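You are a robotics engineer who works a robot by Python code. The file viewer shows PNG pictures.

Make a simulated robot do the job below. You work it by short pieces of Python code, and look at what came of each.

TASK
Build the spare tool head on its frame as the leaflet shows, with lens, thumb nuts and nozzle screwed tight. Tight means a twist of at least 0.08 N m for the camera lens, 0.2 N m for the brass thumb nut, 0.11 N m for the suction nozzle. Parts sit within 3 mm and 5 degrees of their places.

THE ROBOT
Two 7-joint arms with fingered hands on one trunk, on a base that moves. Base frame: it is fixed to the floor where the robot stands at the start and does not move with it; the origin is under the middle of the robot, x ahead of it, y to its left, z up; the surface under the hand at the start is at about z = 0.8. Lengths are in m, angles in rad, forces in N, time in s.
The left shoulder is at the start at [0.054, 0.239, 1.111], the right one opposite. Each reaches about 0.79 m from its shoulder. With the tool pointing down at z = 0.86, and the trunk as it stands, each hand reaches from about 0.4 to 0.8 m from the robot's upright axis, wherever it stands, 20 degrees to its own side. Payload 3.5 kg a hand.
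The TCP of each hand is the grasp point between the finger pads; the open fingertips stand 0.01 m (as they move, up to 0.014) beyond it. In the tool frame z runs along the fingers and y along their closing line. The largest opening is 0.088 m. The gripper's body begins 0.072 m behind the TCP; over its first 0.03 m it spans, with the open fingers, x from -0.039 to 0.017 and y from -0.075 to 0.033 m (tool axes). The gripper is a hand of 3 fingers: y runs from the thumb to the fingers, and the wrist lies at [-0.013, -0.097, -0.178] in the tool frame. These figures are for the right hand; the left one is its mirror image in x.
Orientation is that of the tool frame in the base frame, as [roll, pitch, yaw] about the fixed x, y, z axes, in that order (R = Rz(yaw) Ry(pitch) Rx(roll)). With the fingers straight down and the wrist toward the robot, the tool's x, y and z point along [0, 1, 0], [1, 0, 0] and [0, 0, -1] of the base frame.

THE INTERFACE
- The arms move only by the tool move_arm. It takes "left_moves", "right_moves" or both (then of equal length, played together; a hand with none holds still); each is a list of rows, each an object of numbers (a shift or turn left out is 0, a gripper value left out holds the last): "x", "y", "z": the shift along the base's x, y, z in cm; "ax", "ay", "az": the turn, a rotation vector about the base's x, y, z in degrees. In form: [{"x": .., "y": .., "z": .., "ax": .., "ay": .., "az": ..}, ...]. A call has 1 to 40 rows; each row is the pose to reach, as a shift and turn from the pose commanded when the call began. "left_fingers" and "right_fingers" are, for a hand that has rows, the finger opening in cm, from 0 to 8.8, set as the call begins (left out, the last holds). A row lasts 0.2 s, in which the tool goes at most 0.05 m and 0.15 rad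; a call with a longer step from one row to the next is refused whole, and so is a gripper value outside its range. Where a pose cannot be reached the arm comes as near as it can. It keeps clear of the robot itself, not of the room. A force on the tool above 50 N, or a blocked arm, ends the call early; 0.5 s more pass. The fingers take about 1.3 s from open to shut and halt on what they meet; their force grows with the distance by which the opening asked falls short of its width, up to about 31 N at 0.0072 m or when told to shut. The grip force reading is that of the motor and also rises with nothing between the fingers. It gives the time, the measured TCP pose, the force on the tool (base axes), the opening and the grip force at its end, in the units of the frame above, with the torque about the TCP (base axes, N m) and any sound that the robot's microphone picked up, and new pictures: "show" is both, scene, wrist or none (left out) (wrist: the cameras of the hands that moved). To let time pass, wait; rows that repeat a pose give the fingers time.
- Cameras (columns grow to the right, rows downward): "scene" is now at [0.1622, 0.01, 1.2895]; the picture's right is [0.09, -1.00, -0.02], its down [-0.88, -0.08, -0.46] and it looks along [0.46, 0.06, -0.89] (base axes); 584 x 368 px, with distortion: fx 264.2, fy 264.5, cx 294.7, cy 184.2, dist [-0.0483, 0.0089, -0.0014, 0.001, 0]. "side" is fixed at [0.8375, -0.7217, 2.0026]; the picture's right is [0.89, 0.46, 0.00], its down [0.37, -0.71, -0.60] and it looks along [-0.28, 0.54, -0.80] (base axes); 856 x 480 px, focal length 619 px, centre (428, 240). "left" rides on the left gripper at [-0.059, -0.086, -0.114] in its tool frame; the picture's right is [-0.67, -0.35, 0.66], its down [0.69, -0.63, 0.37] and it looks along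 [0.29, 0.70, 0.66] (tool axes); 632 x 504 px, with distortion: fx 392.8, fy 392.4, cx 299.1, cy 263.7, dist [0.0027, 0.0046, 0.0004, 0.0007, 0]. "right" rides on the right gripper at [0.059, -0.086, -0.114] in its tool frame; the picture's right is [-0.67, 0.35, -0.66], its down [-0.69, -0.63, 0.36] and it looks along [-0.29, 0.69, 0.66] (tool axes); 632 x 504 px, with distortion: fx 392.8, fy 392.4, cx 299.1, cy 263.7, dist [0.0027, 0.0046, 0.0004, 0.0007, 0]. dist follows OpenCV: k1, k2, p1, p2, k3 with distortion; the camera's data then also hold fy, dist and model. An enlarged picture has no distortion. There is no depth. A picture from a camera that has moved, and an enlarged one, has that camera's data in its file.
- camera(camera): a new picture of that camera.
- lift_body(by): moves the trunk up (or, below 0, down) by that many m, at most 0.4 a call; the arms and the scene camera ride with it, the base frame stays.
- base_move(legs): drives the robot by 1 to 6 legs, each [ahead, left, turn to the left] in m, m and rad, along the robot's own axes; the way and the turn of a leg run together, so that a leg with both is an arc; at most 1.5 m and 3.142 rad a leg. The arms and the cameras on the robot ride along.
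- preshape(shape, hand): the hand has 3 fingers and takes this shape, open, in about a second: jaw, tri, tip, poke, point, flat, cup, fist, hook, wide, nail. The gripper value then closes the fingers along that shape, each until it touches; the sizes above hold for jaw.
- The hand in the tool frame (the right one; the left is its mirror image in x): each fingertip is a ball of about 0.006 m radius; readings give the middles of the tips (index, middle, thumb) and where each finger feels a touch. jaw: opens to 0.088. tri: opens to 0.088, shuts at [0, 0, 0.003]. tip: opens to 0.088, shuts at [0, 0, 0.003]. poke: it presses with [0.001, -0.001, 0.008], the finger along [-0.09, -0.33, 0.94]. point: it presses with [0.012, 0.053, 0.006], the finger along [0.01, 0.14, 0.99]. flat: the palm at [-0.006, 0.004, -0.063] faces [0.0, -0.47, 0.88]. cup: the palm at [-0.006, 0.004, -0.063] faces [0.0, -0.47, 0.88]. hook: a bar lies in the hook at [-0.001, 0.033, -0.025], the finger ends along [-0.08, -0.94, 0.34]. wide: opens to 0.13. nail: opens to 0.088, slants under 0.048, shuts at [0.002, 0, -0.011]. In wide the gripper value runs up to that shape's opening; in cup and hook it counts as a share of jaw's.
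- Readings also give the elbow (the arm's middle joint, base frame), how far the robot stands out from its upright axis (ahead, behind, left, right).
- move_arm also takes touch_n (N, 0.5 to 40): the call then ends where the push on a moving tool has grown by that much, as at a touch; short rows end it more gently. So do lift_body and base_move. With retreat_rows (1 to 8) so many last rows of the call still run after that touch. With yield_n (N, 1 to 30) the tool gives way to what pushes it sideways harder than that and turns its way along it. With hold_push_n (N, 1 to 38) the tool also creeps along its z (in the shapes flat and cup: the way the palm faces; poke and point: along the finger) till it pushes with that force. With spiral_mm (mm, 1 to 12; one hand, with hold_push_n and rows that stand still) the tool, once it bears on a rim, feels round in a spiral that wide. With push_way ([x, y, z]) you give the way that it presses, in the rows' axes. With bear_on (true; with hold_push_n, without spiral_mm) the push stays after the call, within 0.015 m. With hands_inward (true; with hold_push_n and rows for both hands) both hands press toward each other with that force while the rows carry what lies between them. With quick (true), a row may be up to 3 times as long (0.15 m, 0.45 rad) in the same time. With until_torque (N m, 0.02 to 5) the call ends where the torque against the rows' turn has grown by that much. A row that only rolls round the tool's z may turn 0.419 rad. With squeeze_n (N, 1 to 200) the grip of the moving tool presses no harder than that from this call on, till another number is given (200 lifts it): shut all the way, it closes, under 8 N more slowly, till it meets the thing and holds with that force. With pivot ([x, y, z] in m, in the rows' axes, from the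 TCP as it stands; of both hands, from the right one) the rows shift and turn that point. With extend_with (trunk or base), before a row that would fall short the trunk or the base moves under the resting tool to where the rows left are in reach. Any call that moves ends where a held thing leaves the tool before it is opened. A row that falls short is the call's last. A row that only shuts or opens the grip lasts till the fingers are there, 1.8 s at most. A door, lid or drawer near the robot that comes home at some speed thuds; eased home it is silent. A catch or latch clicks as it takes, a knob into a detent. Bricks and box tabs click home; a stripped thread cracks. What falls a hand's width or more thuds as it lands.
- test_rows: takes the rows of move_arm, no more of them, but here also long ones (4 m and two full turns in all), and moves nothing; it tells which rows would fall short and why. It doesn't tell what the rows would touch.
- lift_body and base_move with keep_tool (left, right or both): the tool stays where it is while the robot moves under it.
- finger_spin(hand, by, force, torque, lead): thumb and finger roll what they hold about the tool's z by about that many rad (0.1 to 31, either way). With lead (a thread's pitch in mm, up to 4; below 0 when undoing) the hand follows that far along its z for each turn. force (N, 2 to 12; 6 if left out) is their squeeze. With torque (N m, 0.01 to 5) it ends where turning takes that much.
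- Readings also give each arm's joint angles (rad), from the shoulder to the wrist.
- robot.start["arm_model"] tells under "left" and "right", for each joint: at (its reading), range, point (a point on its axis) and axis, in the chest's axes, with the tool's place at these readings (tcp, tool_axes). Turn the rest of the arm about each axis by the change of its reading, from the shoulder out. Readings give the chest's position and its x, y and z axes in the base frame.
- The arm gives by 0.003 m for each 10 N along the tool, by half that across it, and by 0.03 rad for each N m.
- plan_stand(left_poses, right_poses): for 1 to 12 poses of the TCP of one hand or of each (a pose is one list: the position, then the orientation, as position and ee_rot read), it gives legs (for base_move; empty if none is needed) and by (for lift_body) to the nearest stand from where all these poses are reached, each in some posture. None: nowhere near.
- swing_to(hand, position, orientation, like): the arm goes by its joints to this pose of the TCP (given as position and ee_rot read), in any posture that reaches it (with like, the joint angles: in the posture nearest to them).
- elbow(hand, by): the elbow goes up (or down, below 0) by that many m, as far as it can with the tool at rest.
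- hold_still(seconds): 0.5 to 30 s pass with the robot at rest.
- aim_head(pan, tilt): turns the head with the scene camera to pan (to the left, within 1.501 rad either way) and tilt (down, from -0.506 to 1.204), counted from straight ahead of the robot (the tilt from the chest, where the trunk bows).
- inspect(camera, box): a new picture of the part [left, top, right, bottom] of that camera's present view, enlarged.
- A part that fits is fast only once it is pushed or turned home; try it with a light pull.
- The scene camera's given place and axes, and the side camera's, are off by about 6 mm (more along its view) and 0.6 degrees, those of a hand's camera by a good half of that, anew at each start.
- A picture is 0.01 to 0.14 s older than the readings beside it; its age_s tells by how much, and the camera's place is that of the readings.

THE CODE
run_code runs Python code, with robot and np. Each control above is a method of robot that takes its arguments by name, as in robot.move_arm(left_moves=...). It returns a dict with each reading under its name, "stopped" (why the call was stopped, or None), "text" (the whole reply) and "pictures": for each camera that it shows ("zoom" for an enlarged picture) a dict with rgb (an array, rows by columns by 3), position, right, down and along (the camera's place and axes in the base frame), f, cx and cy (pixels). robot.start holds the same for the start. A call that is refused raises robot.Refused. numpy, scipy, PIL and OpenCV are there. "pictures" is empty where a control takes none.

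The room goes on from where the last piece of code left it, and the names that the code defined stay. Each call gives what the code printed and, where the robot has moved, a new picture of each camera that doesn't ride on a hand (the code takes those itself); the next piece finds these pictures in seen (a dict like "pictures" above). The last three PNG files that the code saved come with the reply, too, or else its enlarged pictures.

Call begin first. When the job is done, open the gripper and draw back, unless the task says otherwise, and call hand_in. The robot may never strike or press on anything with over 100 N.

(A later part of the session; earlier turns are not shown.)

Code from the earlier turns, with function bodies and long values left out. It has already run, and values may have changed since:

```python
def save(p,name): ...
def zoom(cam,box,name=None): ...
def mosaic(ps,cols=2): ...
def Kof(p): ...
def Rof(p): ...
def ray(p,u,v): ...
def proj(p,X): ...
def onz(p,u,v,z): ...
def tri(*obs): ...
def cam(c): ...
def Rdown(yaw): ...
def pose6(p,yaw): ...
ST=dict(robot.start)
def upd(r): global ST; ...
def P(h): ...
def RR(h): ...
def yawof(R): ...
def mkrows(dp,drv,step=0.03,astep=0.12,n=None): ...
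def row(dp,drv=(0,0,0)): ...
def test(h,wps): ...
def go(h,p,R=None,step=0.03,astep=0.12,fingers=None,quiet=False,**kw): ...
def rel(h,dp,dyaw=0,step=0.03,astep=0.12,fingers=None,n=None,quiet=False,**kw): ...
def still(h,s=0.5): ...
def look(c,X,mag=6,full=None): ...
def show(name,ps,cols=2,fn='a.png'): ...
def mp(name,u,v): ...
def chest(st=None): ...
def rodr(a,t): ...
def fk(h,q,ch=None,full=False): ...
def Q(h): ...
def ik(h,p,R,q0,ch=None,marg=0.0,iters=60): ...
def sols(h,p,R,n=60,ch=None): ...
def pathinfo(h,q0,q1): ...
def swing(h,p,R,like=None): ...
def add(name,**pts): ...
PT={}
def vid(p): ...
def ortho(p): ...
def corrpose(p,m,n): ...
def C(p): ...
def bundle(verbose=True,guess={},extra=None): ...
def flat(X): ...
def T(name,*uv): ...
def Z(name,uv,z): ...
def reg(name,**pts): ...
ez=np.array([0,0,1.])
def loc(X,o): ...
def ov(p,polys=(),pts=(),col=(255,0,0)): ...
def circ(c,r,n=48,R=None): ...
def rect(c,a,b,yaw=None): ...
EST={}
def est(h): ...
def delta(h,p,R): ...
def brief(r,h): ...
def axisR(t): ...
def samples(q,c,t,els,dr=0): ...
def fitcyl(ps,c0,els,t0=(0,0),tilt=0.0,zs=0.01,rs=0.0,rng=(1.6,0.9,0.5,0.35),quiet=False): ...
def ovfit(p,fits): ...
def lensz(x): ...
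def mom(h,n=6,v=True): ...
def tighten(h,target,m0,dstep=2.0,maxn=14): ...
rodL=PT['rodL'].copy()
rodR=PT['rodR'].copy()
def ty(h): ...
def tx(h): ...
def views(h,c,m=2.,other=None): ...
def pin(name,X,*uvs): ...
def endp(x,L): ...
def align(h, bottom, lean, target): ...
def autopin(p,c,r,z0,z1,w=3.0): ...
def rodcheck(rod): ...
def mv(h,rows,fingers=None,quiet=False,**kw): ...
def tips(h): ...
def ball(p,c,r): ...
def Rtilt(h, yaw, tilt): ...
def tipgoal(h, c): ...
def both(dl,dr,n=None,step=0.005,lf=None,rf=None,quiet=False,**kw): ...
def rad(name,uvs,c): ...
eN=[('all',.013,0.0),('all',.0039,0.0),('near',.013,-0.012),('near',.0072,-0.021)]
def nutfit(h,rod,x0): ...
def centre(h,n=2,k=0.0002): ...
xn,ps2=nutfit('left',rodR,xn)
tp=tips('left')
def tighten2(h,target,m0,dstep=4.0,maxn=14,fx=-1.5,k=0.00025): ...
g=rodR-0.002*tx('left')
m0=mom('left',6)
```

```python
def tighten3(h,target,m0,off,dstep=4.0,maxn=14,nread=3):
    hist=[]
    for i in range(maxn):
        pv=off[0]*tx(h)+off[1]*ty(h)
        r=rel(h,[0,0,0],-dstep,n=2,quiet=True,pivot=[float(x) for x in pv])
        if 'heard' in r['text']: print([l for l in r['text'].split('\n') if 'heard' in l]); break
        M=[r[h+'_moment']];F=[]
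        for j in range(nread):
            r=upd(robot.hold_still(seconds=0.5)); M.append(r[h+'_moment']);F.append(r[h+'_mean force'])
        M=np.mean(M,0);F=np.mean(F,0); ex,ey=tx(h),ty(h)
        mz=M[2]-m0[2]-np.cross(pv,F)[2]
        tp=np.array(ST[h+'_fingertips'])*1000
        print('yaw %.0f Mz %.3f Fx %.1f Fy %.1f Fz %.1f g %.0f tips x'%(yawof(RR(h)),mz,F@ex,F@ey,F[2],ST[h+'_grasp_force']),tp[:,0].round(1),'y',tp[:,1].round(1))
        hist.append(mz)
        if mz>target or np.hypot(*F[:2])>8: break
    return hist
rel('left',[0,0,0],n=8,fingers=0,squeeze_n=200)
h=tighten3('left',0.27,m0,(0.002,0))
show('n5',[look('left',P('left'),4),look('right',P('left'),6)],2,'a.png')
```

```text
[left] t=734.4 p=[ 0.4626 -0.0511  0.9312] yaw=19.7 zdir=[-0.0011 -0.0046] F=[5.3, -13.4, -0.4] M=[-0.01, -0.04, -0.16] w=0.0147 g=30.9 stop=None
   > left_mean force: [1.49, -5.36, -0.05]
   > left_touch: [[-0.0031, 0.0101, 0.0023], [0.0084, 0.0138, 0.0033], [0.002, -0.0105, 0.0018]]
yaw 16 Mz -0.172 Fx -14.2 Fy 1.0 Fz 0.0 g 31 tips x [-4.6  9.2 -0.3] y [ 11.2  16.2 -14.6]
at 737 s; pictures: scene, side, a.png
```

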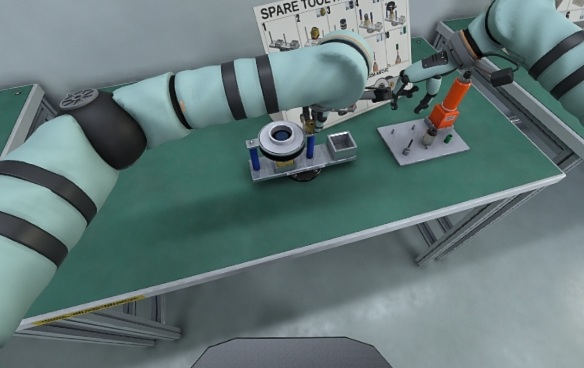

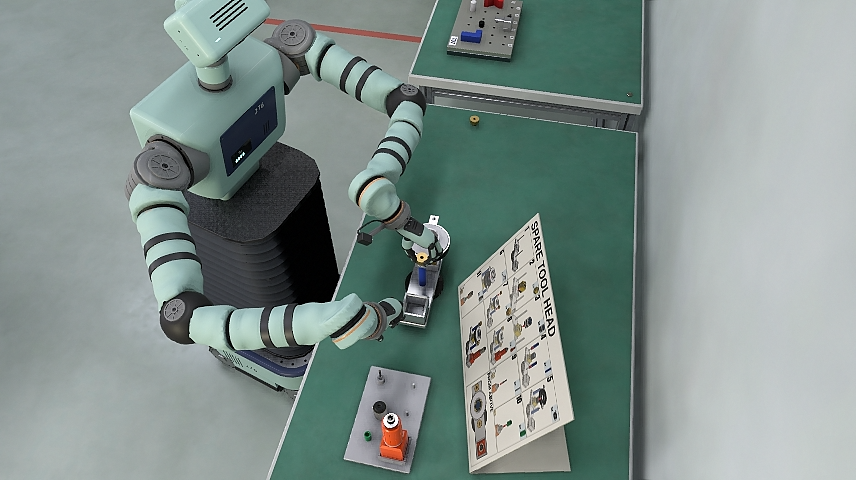

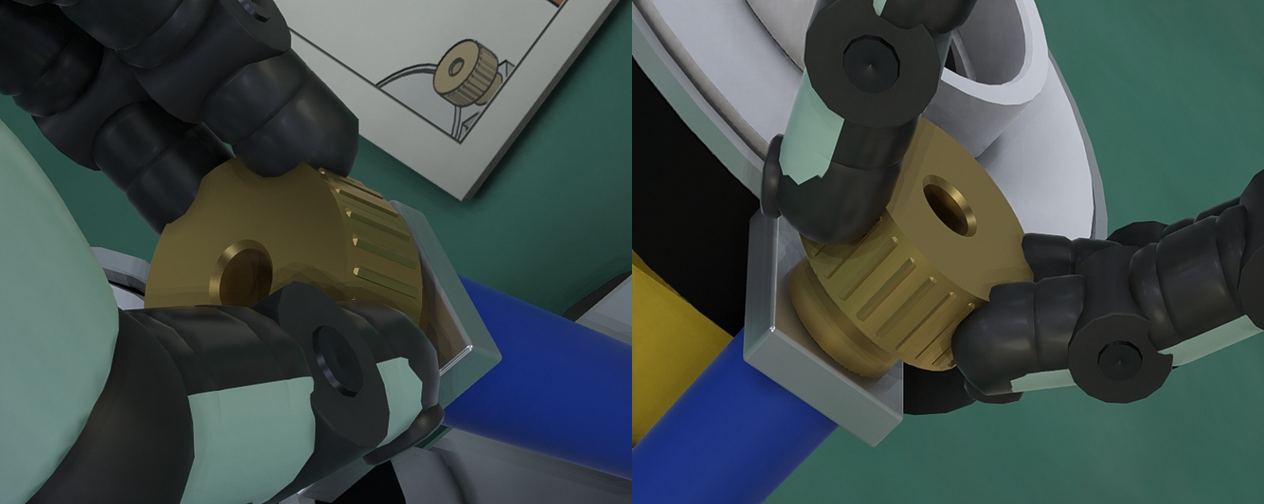

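```python
rel('left',[0,0,0],n=3,fingers=3.8,squeeze_n=22,quiet=True); EST.pop('left',None)
upd(robot.preshape(shape='tip',hand='left'))
def settle(h,p,yaw,n=4,**kw):
    go(h,p,yaw,step=0.006,quiet=True,**kw)
    for i in range(n):
        rel(h,[0,0,0.003],quiet=True); go(h,p,yaw,quiet=True)
settle('left',[rodR[0],rodR[1],0.932],20,fingers=3.4)
def tipfit(h,c,r=None):
    p=look(h,c,4); return p
a=look('left',P('left'),4)
r=upd(robot.finger_spin(hand='left',by=1.5,force=12,torque=0.26,lead=1.0)); brief(r,'left'); EST.pop('left',None)
show('n5',[a,look('left',P('left'),4)],2,'a.png')
```

```text
[left] t=800.0 p=[ 0.4674 -0.0502  0.9341] yaw=39.9 zdir=[0.01   0.0045] F=[-0.1, -0.4, -0.3] M=[-0.01, -0.04, 0.02] w=0.0432 g=0.0 stop=it turns too hard, or the strokes slip, at about 0.16 N m
   > fingers rolled: 1.152
   > strokes: 4
   > stopped: it turns too hard, or the strokes slip, at about 0.16 N m
at 800 s; pictures: scene, side, a.png
```

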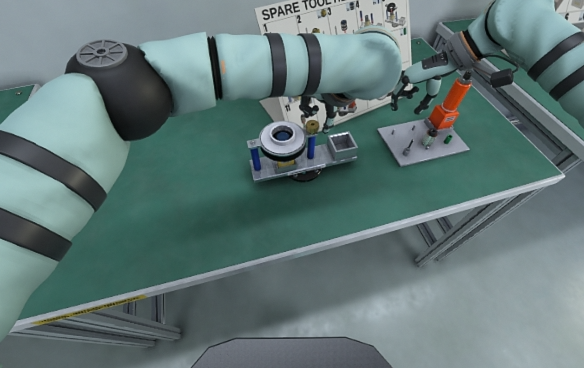

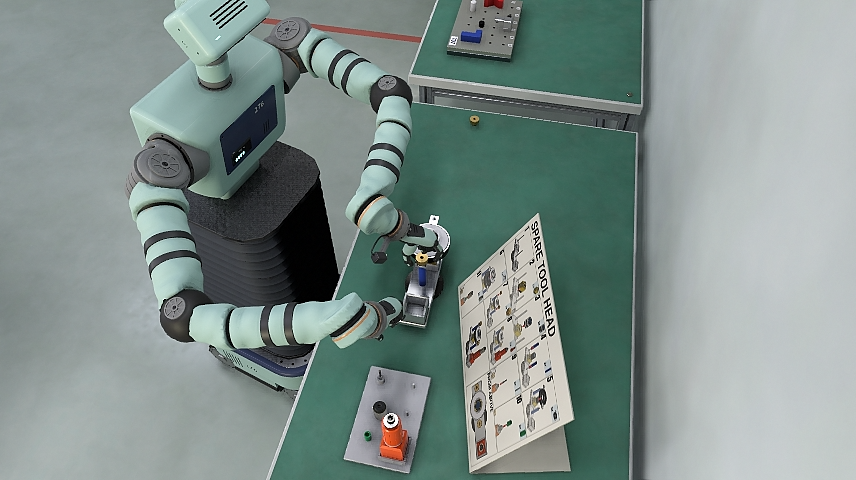

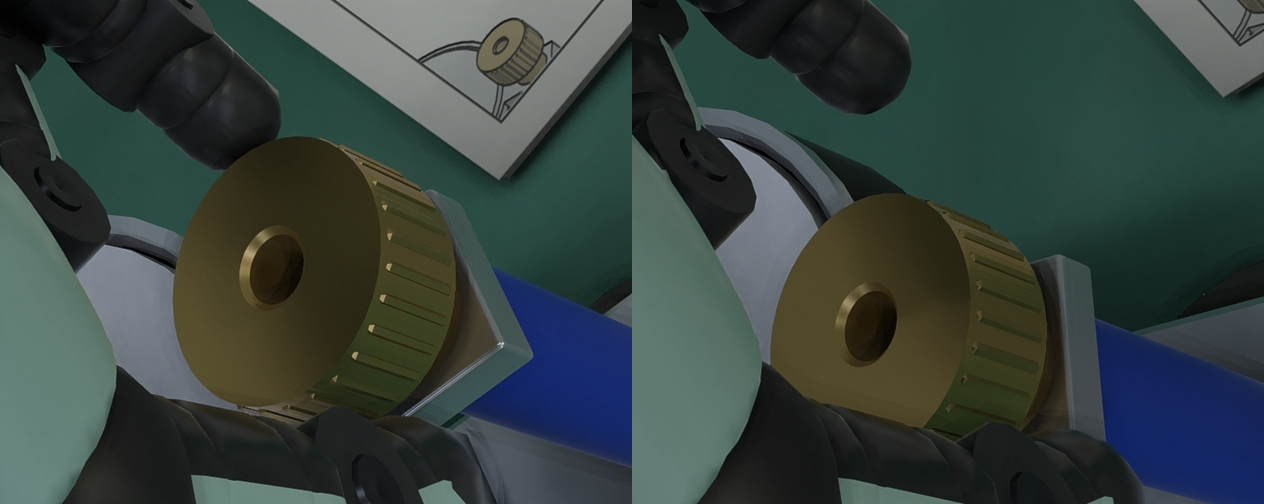

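```python
upd(robot.preshape(shape='tri',hand='left'))
rel('left',[0,0,0.012],fingers=4.0,step=0.004,quiet=True)
def stroke(h,rod,z,yaw0,target,sq=23,e=0.0005,dstep=5,maxn=9,fingers=3.6):
    R=Rdown(yaw0); g=rod-e*R.as_matrix()[:,0]+0.0005*R.as_matrix()[:,1]
    settle(h,[g[0],g[1],z],yaw0,n=3,fingers=fingers)
    rel(h,[0,0,0],n=4,fingers=0,squeeze_n=8,quiet=True); tp=np.array(ST[h+'_fingertips'])*1000
    print('grip tips x',tp[:,0].round(1),'y',tp[:,1].round(1),'F',ST[h+'_mean force'])
    rel(h,[0,0,0],n=3,fingers=0,squeeze_n=sq,quiet=True)
    hs=tighten3(h,target,np.zeros(3),(e,-0.0005),dstep,maxn,nread=1)
    return hs
hs=stroke('left',rodR,0.932,20,0.27,maxn=8)
mom('left',4)
rel('left',[0,0,0],n=3,fingers=3.6,quiet=True)
```

```text
grip tips x [-6.6  7.6 -0.2] y [ 13.4  15.2 -18.7] F [0.05, -0.07, 0.08]
yaw 15 Mz 0.130 Fx 0.3 Fy 0.3 Fz -0.2 g 23 tips x [-7.5  7.2 -2. ] y [ 13.3  14.3 -16.4]
yaw 10 Mz 0.146 Fx 1.4 Fy -0.0 Fz 1.1 g 23 tips x [-7.5  7.4 -3.2] y [ 13.3  14.1 -16.1]
yaw 6 Mz 0.196 Fx 1.5 Fy -0.6 Fz 0.1 g 23 tips x [-8.6  7.4 -3.2] y [ 12.8  14.1 -16.1]
yaw 0 Mz 0.185 Fx -0.4 Fy -0.4 Fz 0.0 g 23 tips x [-8.6  9.1  0.2] y [ 12.8  14.5 -15.9]
yaw -5 Mz 0.290 Fx 0.0 Fy -1.1 Fz -0.3 g 22 tips x [-8.6  9.1 -1. ] y [ 12.8  14.5 -16.6]
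  yaw -4.6 mean M [ 0.03  -0.005  0.27 ] F [-1.4 -0.2  0. ]
at 819 s; pictures: scene, side
```

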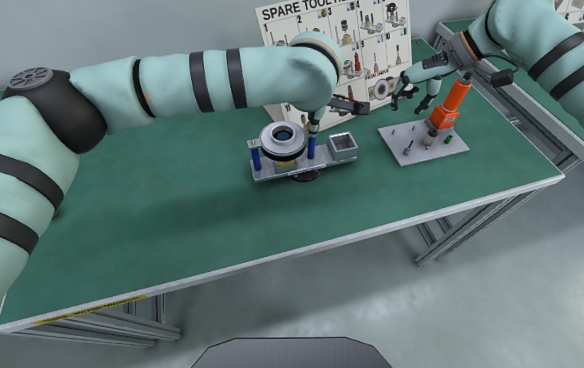

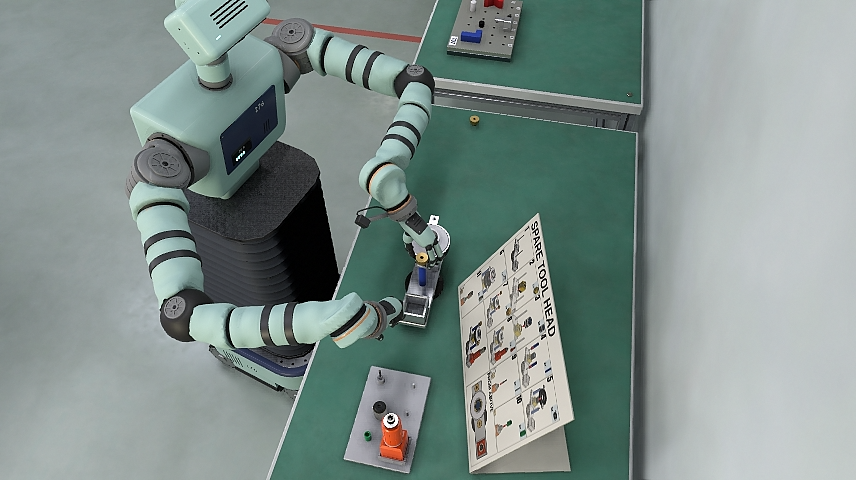

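```python
def knurl(h,rod,z):
    o='right' if h=='left' else 'left'
    p=look(o,[rod[0],rod[1],z],6); return p
def strokeW(h,rod,z,yaw0,target,sq=23,e=0.0005,dstep=4,maxn=8,fingers=3.6,zk=0.93):
    R=Rdown(yaw0); g=rod-e*R.as_matrix()[:,0]+0.0005*R.as_matrix()[:,1]
    settle(h,[g[0],g[1],z],yaw0,n=3,fingers=fingers)
    ims=[knurl(h,rod,zk)]
    rel(h,[0,0,0],n=4,fingers=0,squeeze_n=8,quiet=True); tp=np.array(ST[h+'_fingertips'])*1000
    print('grip tips x',tp[:,0].round(1),'y',tp[:,1].round(1),'F',ST[h+'_mean force'])
    rel(h,[0,0,0],n=3,fingers=0,squeeze_n=sq,quiet=True)
    for i in range(maxn):
        hs=tighten3(h,target,np.zeros(3),(e,-0.0005),dstep,1,nread=2); ims.append(knurl(h,rod,zk))
        if not hs or hs[-1]>target or np.hypot(*ST[h+'_mean force'][:2])>6: break
    mom(h,3)
    rel(h,[0,0,0],n=3,fingers=fingers,quiet=True); ims.append(knurl(h,rod,zk))
    save(mosaic([i['rgb'][130:400,170:470] for i in ims],5),'a.png'); return ims
ims=strokeW('left',rodR,0.932,20,0.27)
```

```text
grip tips x [-6.1  6.6 -0.3] y [ 14.6  15.4 -16.9] F [-0.12, 0.09, 0.0]
yaw 16 Mz 0.030 Fx 0.9 Fy -1.5 Fz -0.2 g 23 tips x [-6.2  8.9 -0.9] y [ 14.3  13.5 -15.5]
yaw 12 Mz 0.150 Fx 1.2 Fy -1.8 Fz 0.1 g 23 tips x [-8.9  8.9 -0.8] y [ 14.8  13.5 -16.7]
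yaw 8 Mz 0.140 Fx 0.6 Fy -1.1 Fz 0.2 g 23 tips x [-8.9  8.9  1.6] y [ 14.8  13.5 -15.7]
yaw 4 Mz 0.174 Fx 1.2 Fy -0.1 Fz -0.1 g 23 tips x [-6.6  7.5  1.3] y [ 14.   14.2 -15.6]
yaw 0 Mz 0.201 Fx 1.3 Fy 1.1 Fz -0.3 g 23 tips x [-5.4  7.5  0.1] y [ 14.7  14.2 -15.8]
yaw -3 Mz 0.246 Fx 3.7 Fy 1.4 Fz 1.0 g 23 tips x [-5.5  7.5  0.1] y [ 15.2  14.2 -15.8]
yaw -8 Mz 0.292 Fx 3.2 Fy 1.2 Fz -0.2 g 23 tips x [-5.6  7.5  0.4] y [ 14.8  14.2 -16.3]
  yaw -7.8 mean M [ 0.05  -0.063  0.247] F [1.7 2.8 0.1]
at 843 s; pictures: scene, side, a.png
```

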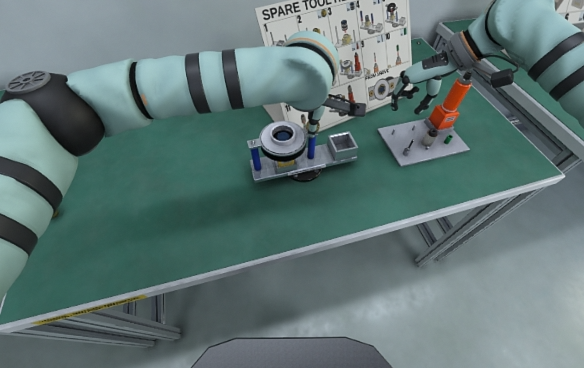

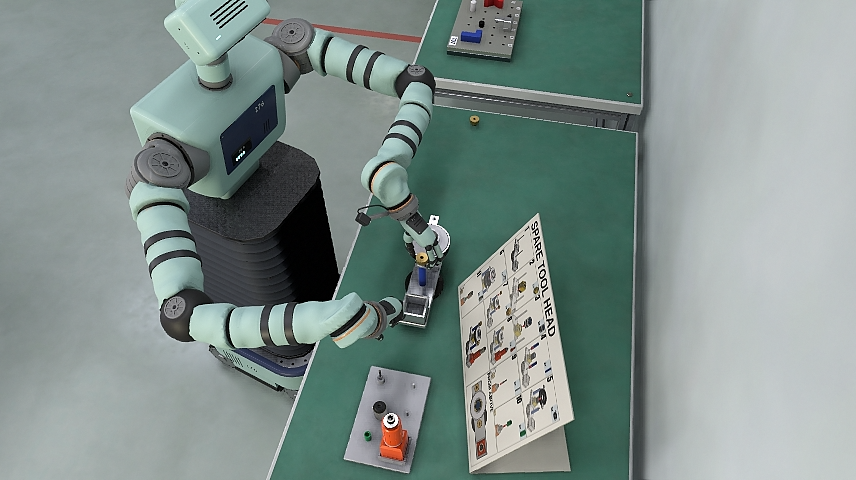

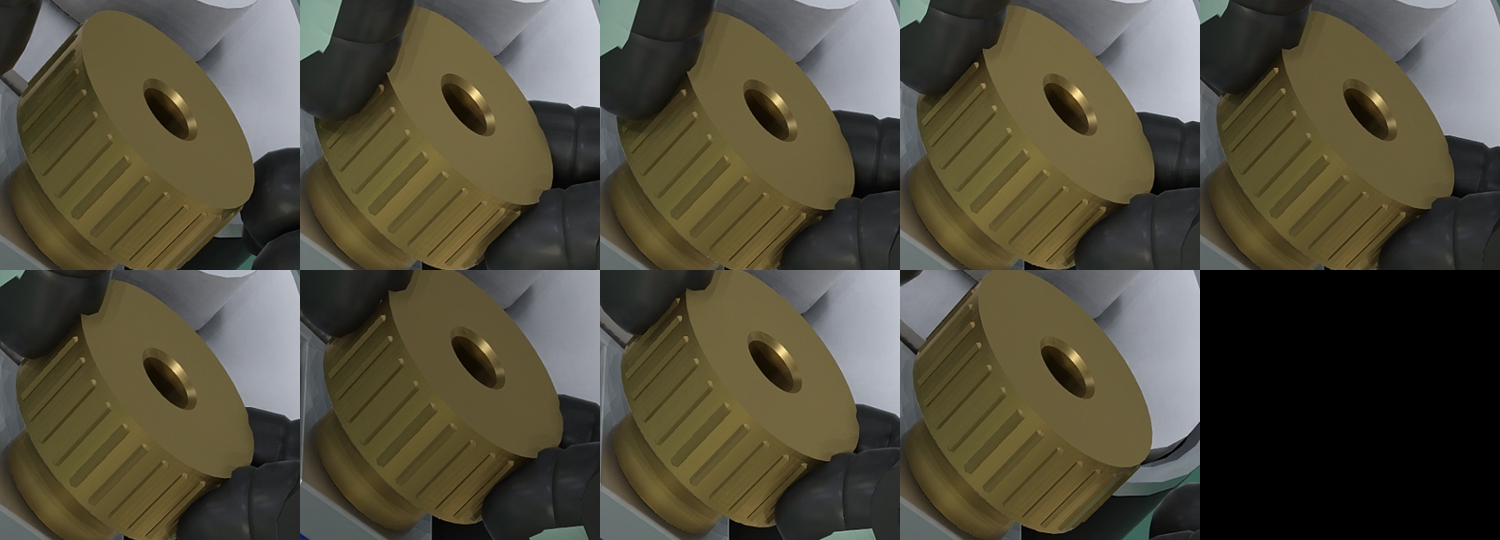

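```python
rel('left',[0,0,0.05],step=0.012,quiet=True)
go('right',[0.44,-0.23,1.0],60,quiet=True)
nut2=PT['nut2'].copy()
test('left',[([0.42,0.15,0.99],15),([0.36,0.42,0.95],25),([nut2[0],nut2[1],0.87],30),([nut2[0],nut2[1],0.82],30)])
go('left',[0.42,0.15,0.99],15,quiet=True)
go('left',[0.36,0.42,0.95],25,quiet=True)
go('left',[nut2[0],nut2[1],0.865],30,fingers=4.2,step=0.02); print(Q('left'))
r=upd(robot.aim_head(pan=0.4,tilt=0.8))
ps=[look('left',nut2,4),look('side',nut2,6),look('scene',nut2,6)]
show('n6',ps,2,'a.png')
```

```text
every row is in reach
left fingertips at the last pose, as now bent (base frame): [[0.351, 0.528, 0.817], [0.343, 0.541, 0.817], [0.305, 0.51, 0.817]]
[left] t=852.5 p=[0.3268 0.5215 0.8646] yaw=29.5 zdir=[-0.0048 -0.005 ] F=[0.7, -0.8, 0.7] M=[0.05, 0.02, 0.03] w=0.0407 g=0.1 stop=None
[ 0.953  1.936 -1.332  2.004  1.068 -0.742  1.604]
at 854 s; pictures: scene, side, a.png
```

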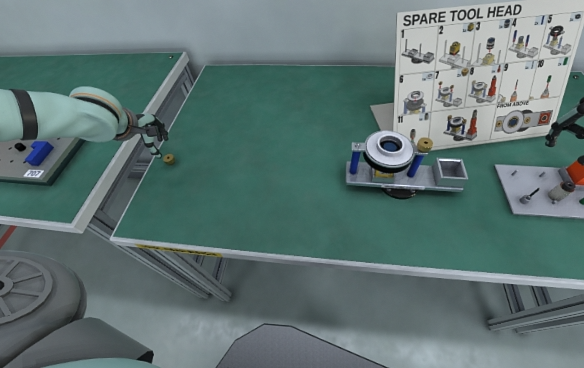

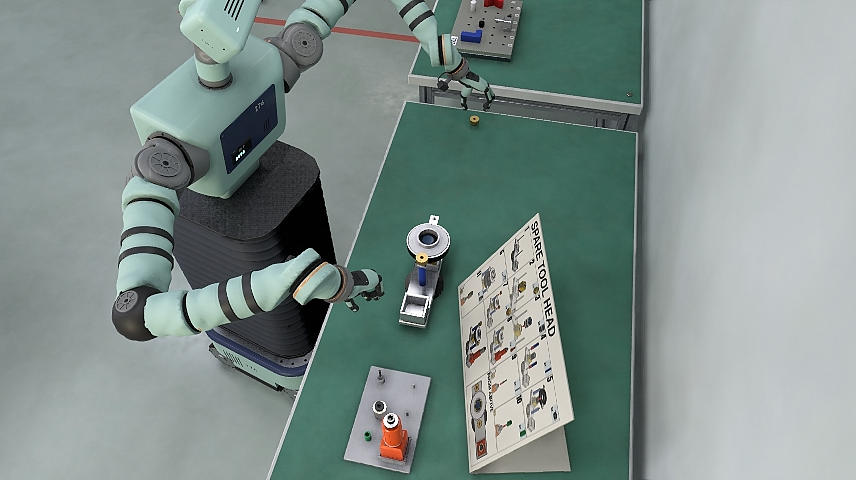

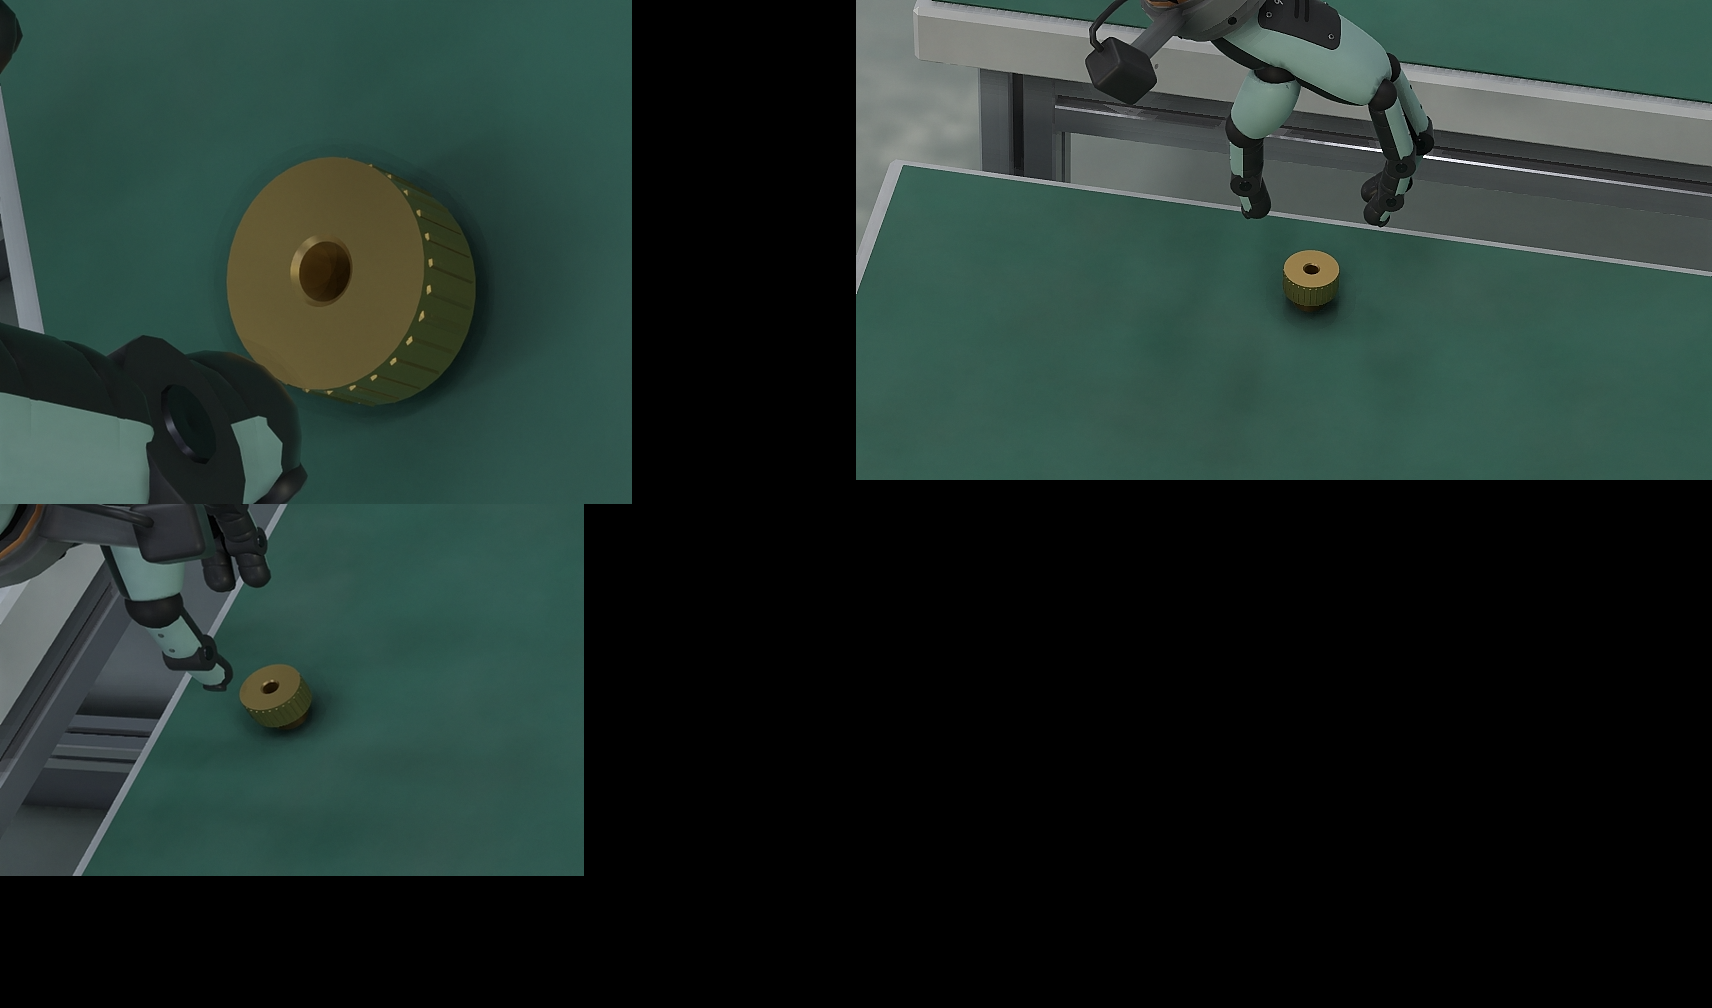

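```python
top=T('n6',(321,271),(1311,269),(270,687))
g=Z('n6',(321,271),0.8240); print(g); g=(g+top)/2
settle('left',[g[0],g[1],0.835],30,n=1)
go('left',[g[0],g[1],0.8185],30,step=0.006,touch_n=3)
rel('left',[0,0,0],n=3,fingers=0,squeeze_n=7); rel('left',[0,0,0],n=2,fingers=0,squeeze_n=10,quiet=True)
rel('left',[0,0,0.012],step=0.004)
go('left',[0.38,0.40,0.86],20,step=0.015,quiet=True); print(Q('left'))
go('left',[0.41,0.24,0.87],15,step=0.015,quiet=True); print(Q('left'))
go('left',[0.41,0.18,0.97],15,step=0.015,quiet=True); print(Q('left'))
go('left',[rodL[0],rodL[1],0.97],15,step=0.015,quiet=True)
go('left',[rodL[0],rodL[1],0.948],15,step=0.007,touch_n=3); print(Q('left'))
go('right',[0.46,-0.12,0.985],80,quiet=True)
r=upd(robot.aim_head(pan=0.05,tilt=0.8))
c=rodL+[0,0,0.012]
ps=views('left',c,4,6)
show('n7',ps,2,'a.png')
```

```text
[0.3266 0.5226 0.823 ] [1.1 0.5 0.9]
[0.3257 0.5208 0.824 ]
[left] t=857.4 p=[0.326  0.5206 0.8189] yaw=29.9 zdir=[ 0.0029 -0.0018] F=[-0.6, -0.2, 0.1] M=[-0.01, 0.0, 0.0] w=0.0407 g=0.2 stop=None
[left] t=859.2 p=[0.3261 0.5206 0.8192] yaw=29.9 zdir=[0.0027 0.0004] F=[-0.3, 0.6, 0.3] M=[0.02, 0.0, -0.02] w=0.0211 g=7.0 stop=None
   > left_mean force: [0.03, 0.14, 0.03]
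   > left_touch: [[-0.0053, 0.0123, 0.0027], [0.0058, 0.0131, 0.003], [-0.0002, -0.0111, 0.0016]]
[left] t=860.7 p=[0.3276 0.5217 0.8306] yaw=29.9 zdir=[0.0027 0.0004] F=[0.1, 0.1, -0.4] M=[-0.02, 0.0, -0.03] w=0.0202 g=10.3 stop=None
   > left_touch: [[-0.006, 0.0122, 0.0029], [0.006, 0.0134, 0.0024], [0.0003, -0.0119, 0.0025]]
[ 1.077  1.662 -1.276  2.089  1.075 -1.086  1.747]
[ 1.311  1.267 -1.302  2.124  1.227 -1.545  2.035]
[ 1.595  1.18  -1.257  2.135  1.609 -1.826  2.173]
[left] t=871.7 p=[0.4293 0.0724 0.9482] yaw=15.3 zdir=[0.0027 0.0038] F=[0.2, 0.1, 0.1] M=[0.06, -0.01, 0.01] w=0.0208 g=10.3 stop=None
   > left_touch: [[-0.0058, 0.0124, 0.0033], [0.0066, 0.0131, 0.0033], [0.0013, -0.012, 0.0016]]
[ 1.695  0.813 -1.36   1.918  1.609 -1.922  2.372]
at 874 s; pictures: scene, side, a.png
```

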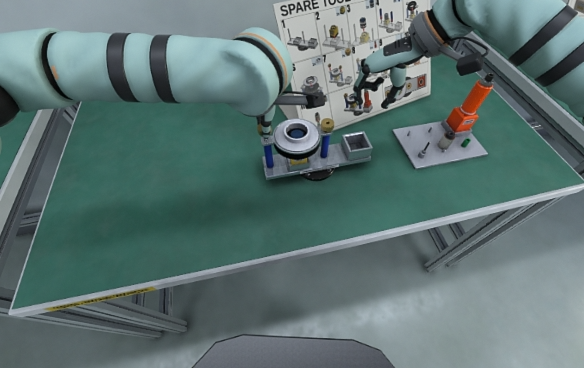

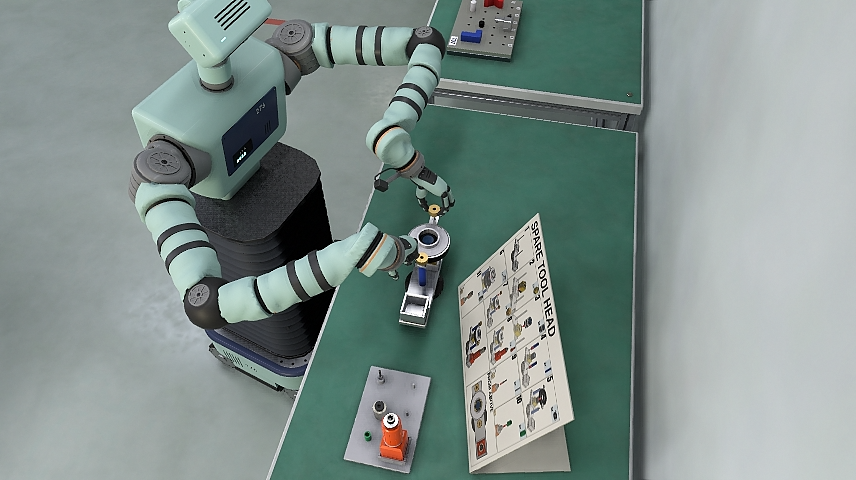

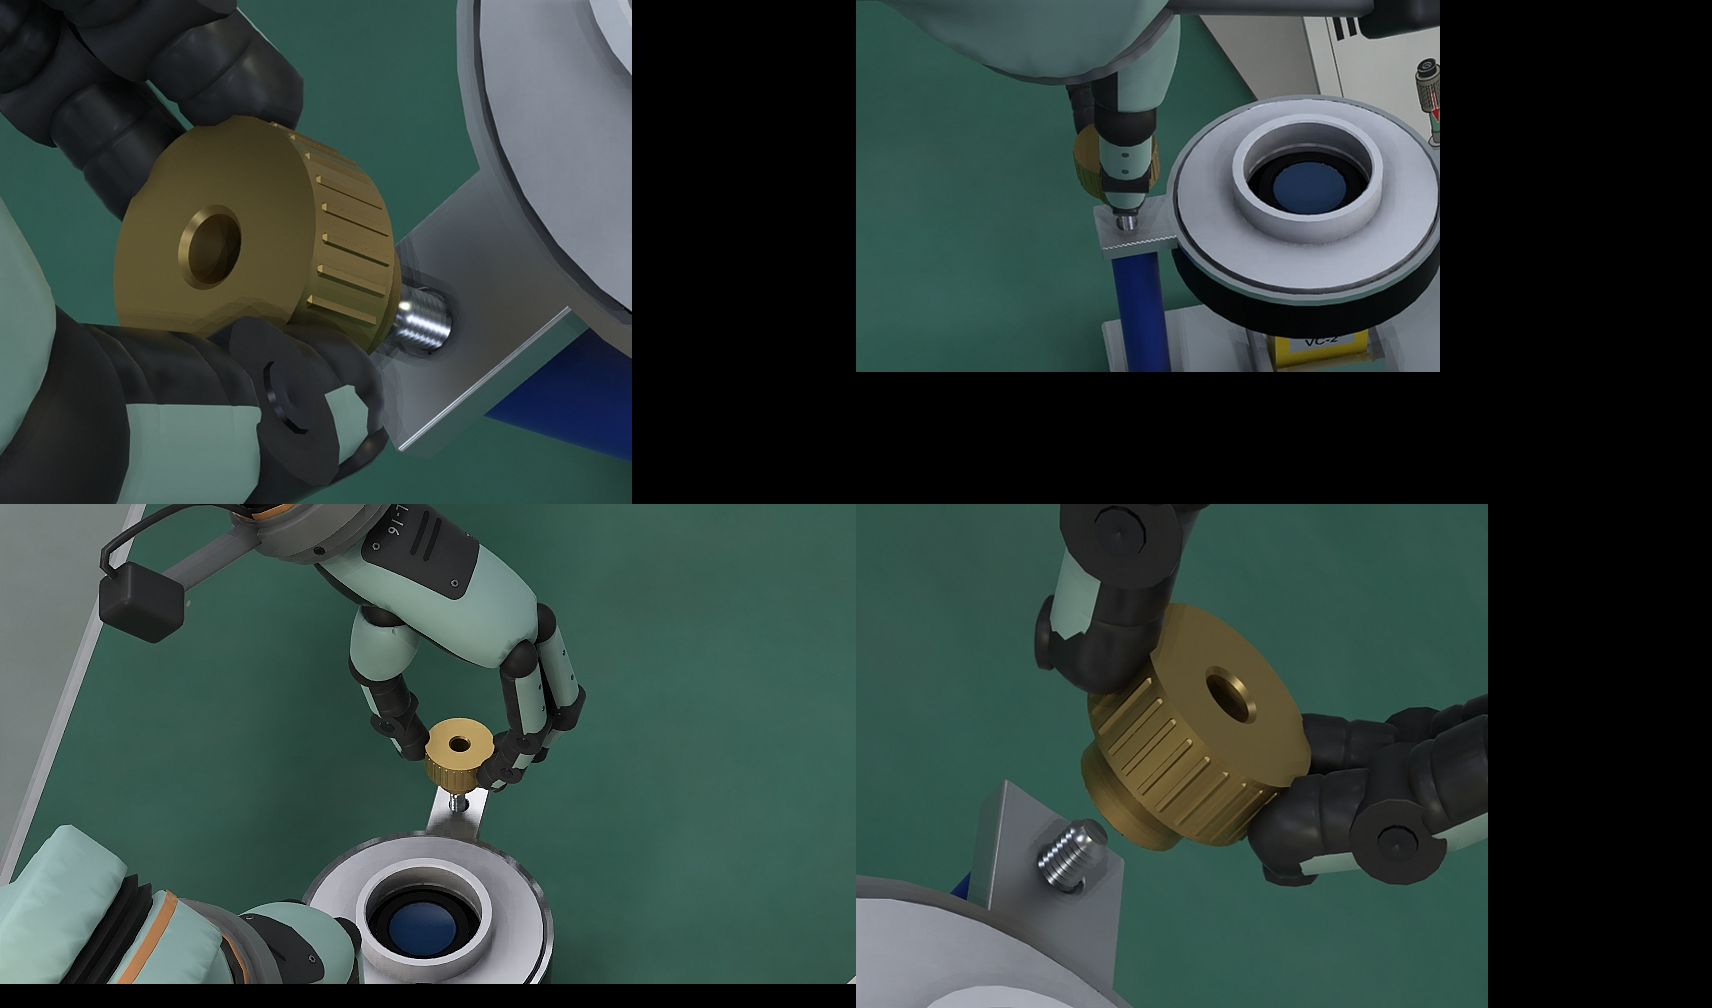

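```python
pin('n7',rodL,(1093,831))
print(autopin(ps[1],rodL,.0029,-0.004,-0.008,w=1.5),autopin(ps[2],rodL,.0029,-0.002,-0.007,w=1.0))
corner=T('n7',(1102,247),(1006,780)); print(loc(corner,rodL))
pin('n7',corner,(399,450))
top=T('n7',(210,247),(459,744),(1231,695))
xn=fitcyl(ps,top,eN,rs=0.0002,tilt=0.03,rng=(1.2,0.8,0.5,0.3))
b=endp(xn,0.021); print('bottom-rod',(b-rodL)*1000)
show('tmp',[ovfit(p,[(xn,eN),(np.r_[rodL,0,0,0],[('sil',.003,-0.002,-0.007),('all',.0018,0)])]) for p in ps],2,'a.png')
```

```text
pin right [-1.28  0.55] mm
-1.5 0.04
[0.4161 0.0809 0.918 ] [0.1 0.1]
[-9.43  8.98 -7.55]
pin left [0.56 2.34] mm
[0.428  0.0753 0.9524] [0.4 0.2 0.1]
fit [0.4278 0.0749 0.9528] lean deg [-0.1  1.1] dr mm -0.01 inliers 168 / 249
bottom-rod [ 0.2553 -0.2081  6.2601]
at 874 s; pictures: a.png
```

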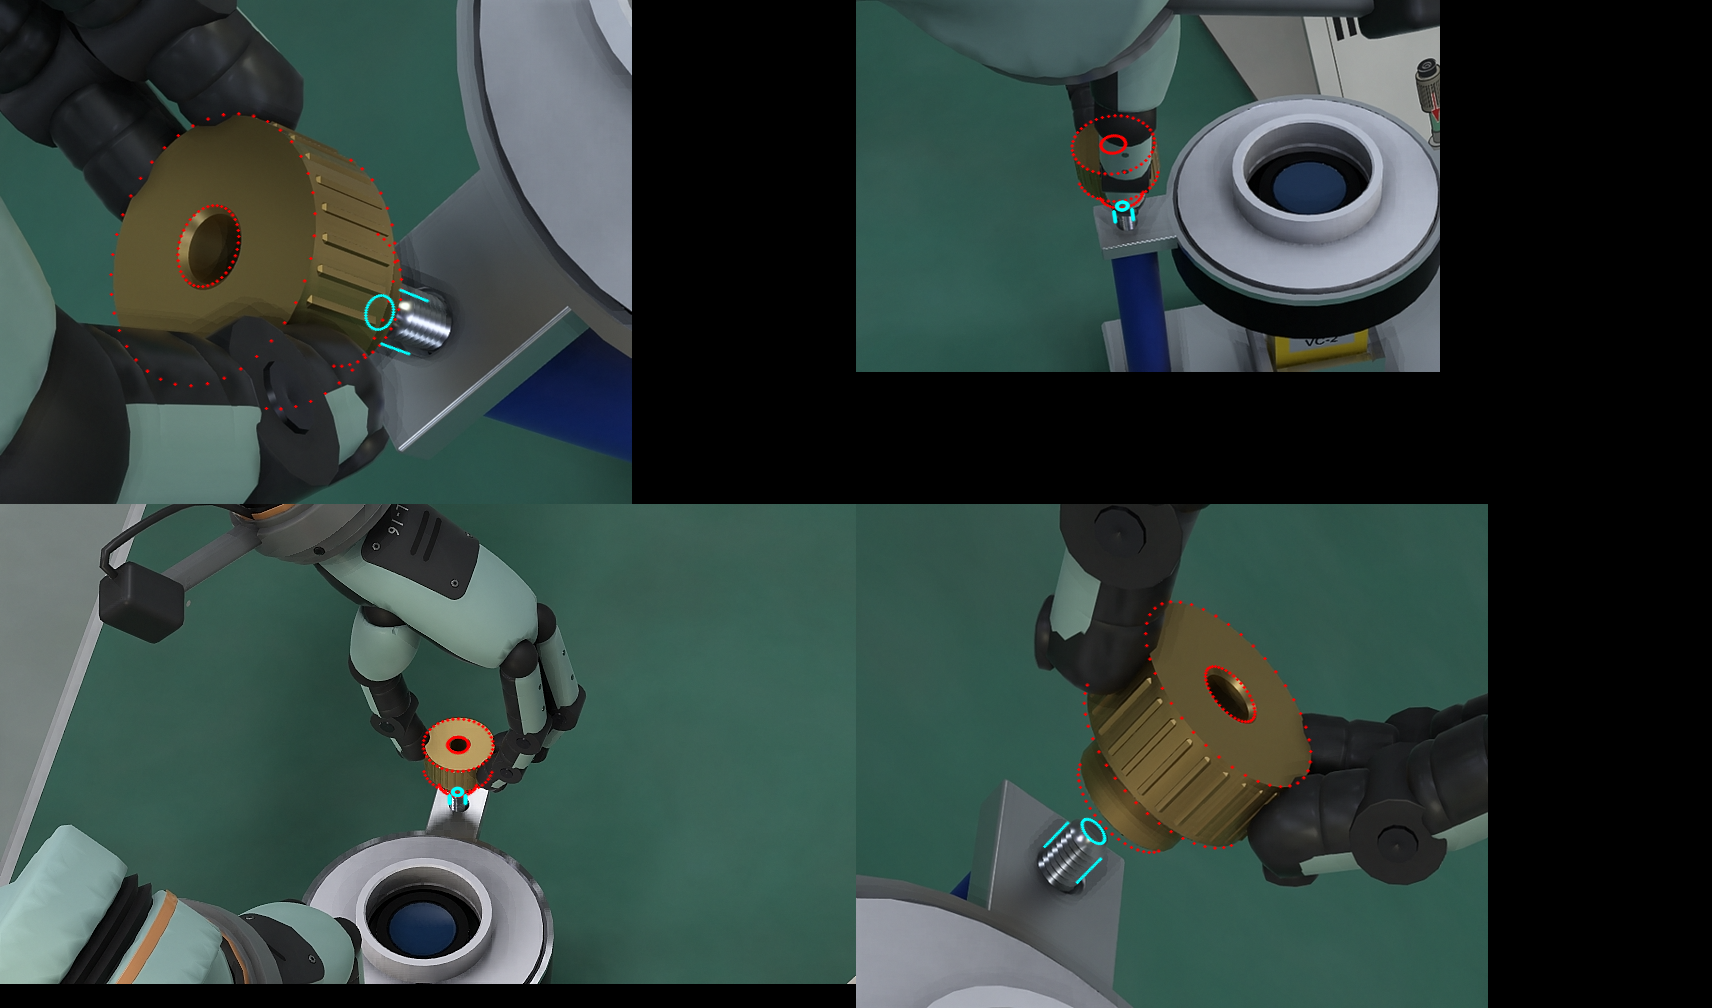

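```python
rel('left',[-0.0003,0.0001,-0.003],quiet=True)
r=rel('left',[0,0,-0.009],step=0.001,touch_n=2.5)
r=rel('left',[0,0,0],n=4,hold_push_n=3)
a=look('right',c,6)
assert P('left')[2]<0.9395
r=rel('left',[0,0,0],-90,astep=0.08,hold_push_n=3,until_torque=0.12)
rel('left',[0,0,0],n=2,fingers=3.8,quiet=True)
settle('left',[rodL[0],rodL[1],0.9370],10,n=2)
xn,ps=nutfit('left',rodL,rodL+[0,0,0.0165])
upd(robot.preshape(shape='tip',hand='left'))
rel('left',[0,0,0],n=2,fingers=3.4,quiet=True)
r=upd(robot.finger_spin(hand='left',by=14,force=5,torque=0.08,lead=1.25)); brief(r,'left'); EST.pop('left',None)
xn,ps2=nutfit('left',rodL,xn-[0,0,0.003,0,0,0])
show('n4',[a,ps[3],ps2[3],ps2[0]],2,'a.png')
```

```text
[left] t=877.0 p=[0.4283 0.0745 0.9375] yaw=15.2 zdir=[0.0027 0.0038] F=[-0.8, -1.5, -0.5] M=[0.0, 0.01, -0.02] w=0.0198 g=9.7 stop=stopped in row 8 (left hand): the force on the tool changed by as much as was asked; the commanded pose now lies on the row's line, as far along as the tool got
   > left_touch: [[-0.0062, 0.0108, 0.0041], [0.0055, 0.0123, 0.0041], [-0.0014, -0.0128, 0.0024]]
[left] t=878.0 p=[0.4274 0.074  0.9368] yaw=15.3 zdir=[0.0032 0.0019] F=[-0.5, -0.2, 4.2] M=[0.0, 0.03, 0.0] w=0.0201 g=9.7 stop=None
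   > left_mean force: [-0.72, -1.6, 1.88]
   > left_touch: [[-0.006, 0.0108, 0.0034], [0.0049, 0.012, 0.0031], [0.0002, -0.0133, 0.0029]]
[left] t=882.5 p=[0.4279 0.0753 0.9368] yaw=-75.0 zdir=[ 0.0004 -0.0015] F=[-0.6, 0.6, 3.8] M=[-0.02, -0.02, 0.08] w=0.0197 g=9.9 stop=None
   > left_touch: [[-0.0055, 0.0101, 0.0029], [0.0049, 0.0121, 0.0028], [0.0, -0.0129, 0.0021]]
fit [0.4274 0.0742 0.9411] lean deg [ 0.7 -0.7] dr mm -0.14 inliers 128 / 204
top-rod [-0.1796 -0.535  15.5514]
[left] t=942.8 p=[0.4277 0.076  0.9339] yaw=10.0 zdir=[-0.003  -0.0036] F=[0.1, -0.1, 0.0] M=[0.01, -0.05, -0.03] w=0.0292 g=0.1 stop=None
   > left_mean force: [0.12, -0.04, 0.23]
   > fingers rolled: 13.963
   > strokes: 24
fit [0.4277 0.0746 0.9378] lean deg [-1.2 -2. ] dr mm -0.20 inliers 137 / 207
top-rod [ 0.063  -0.1304 12.3088]
at 943 s; pictures: scene, side, a.png
```

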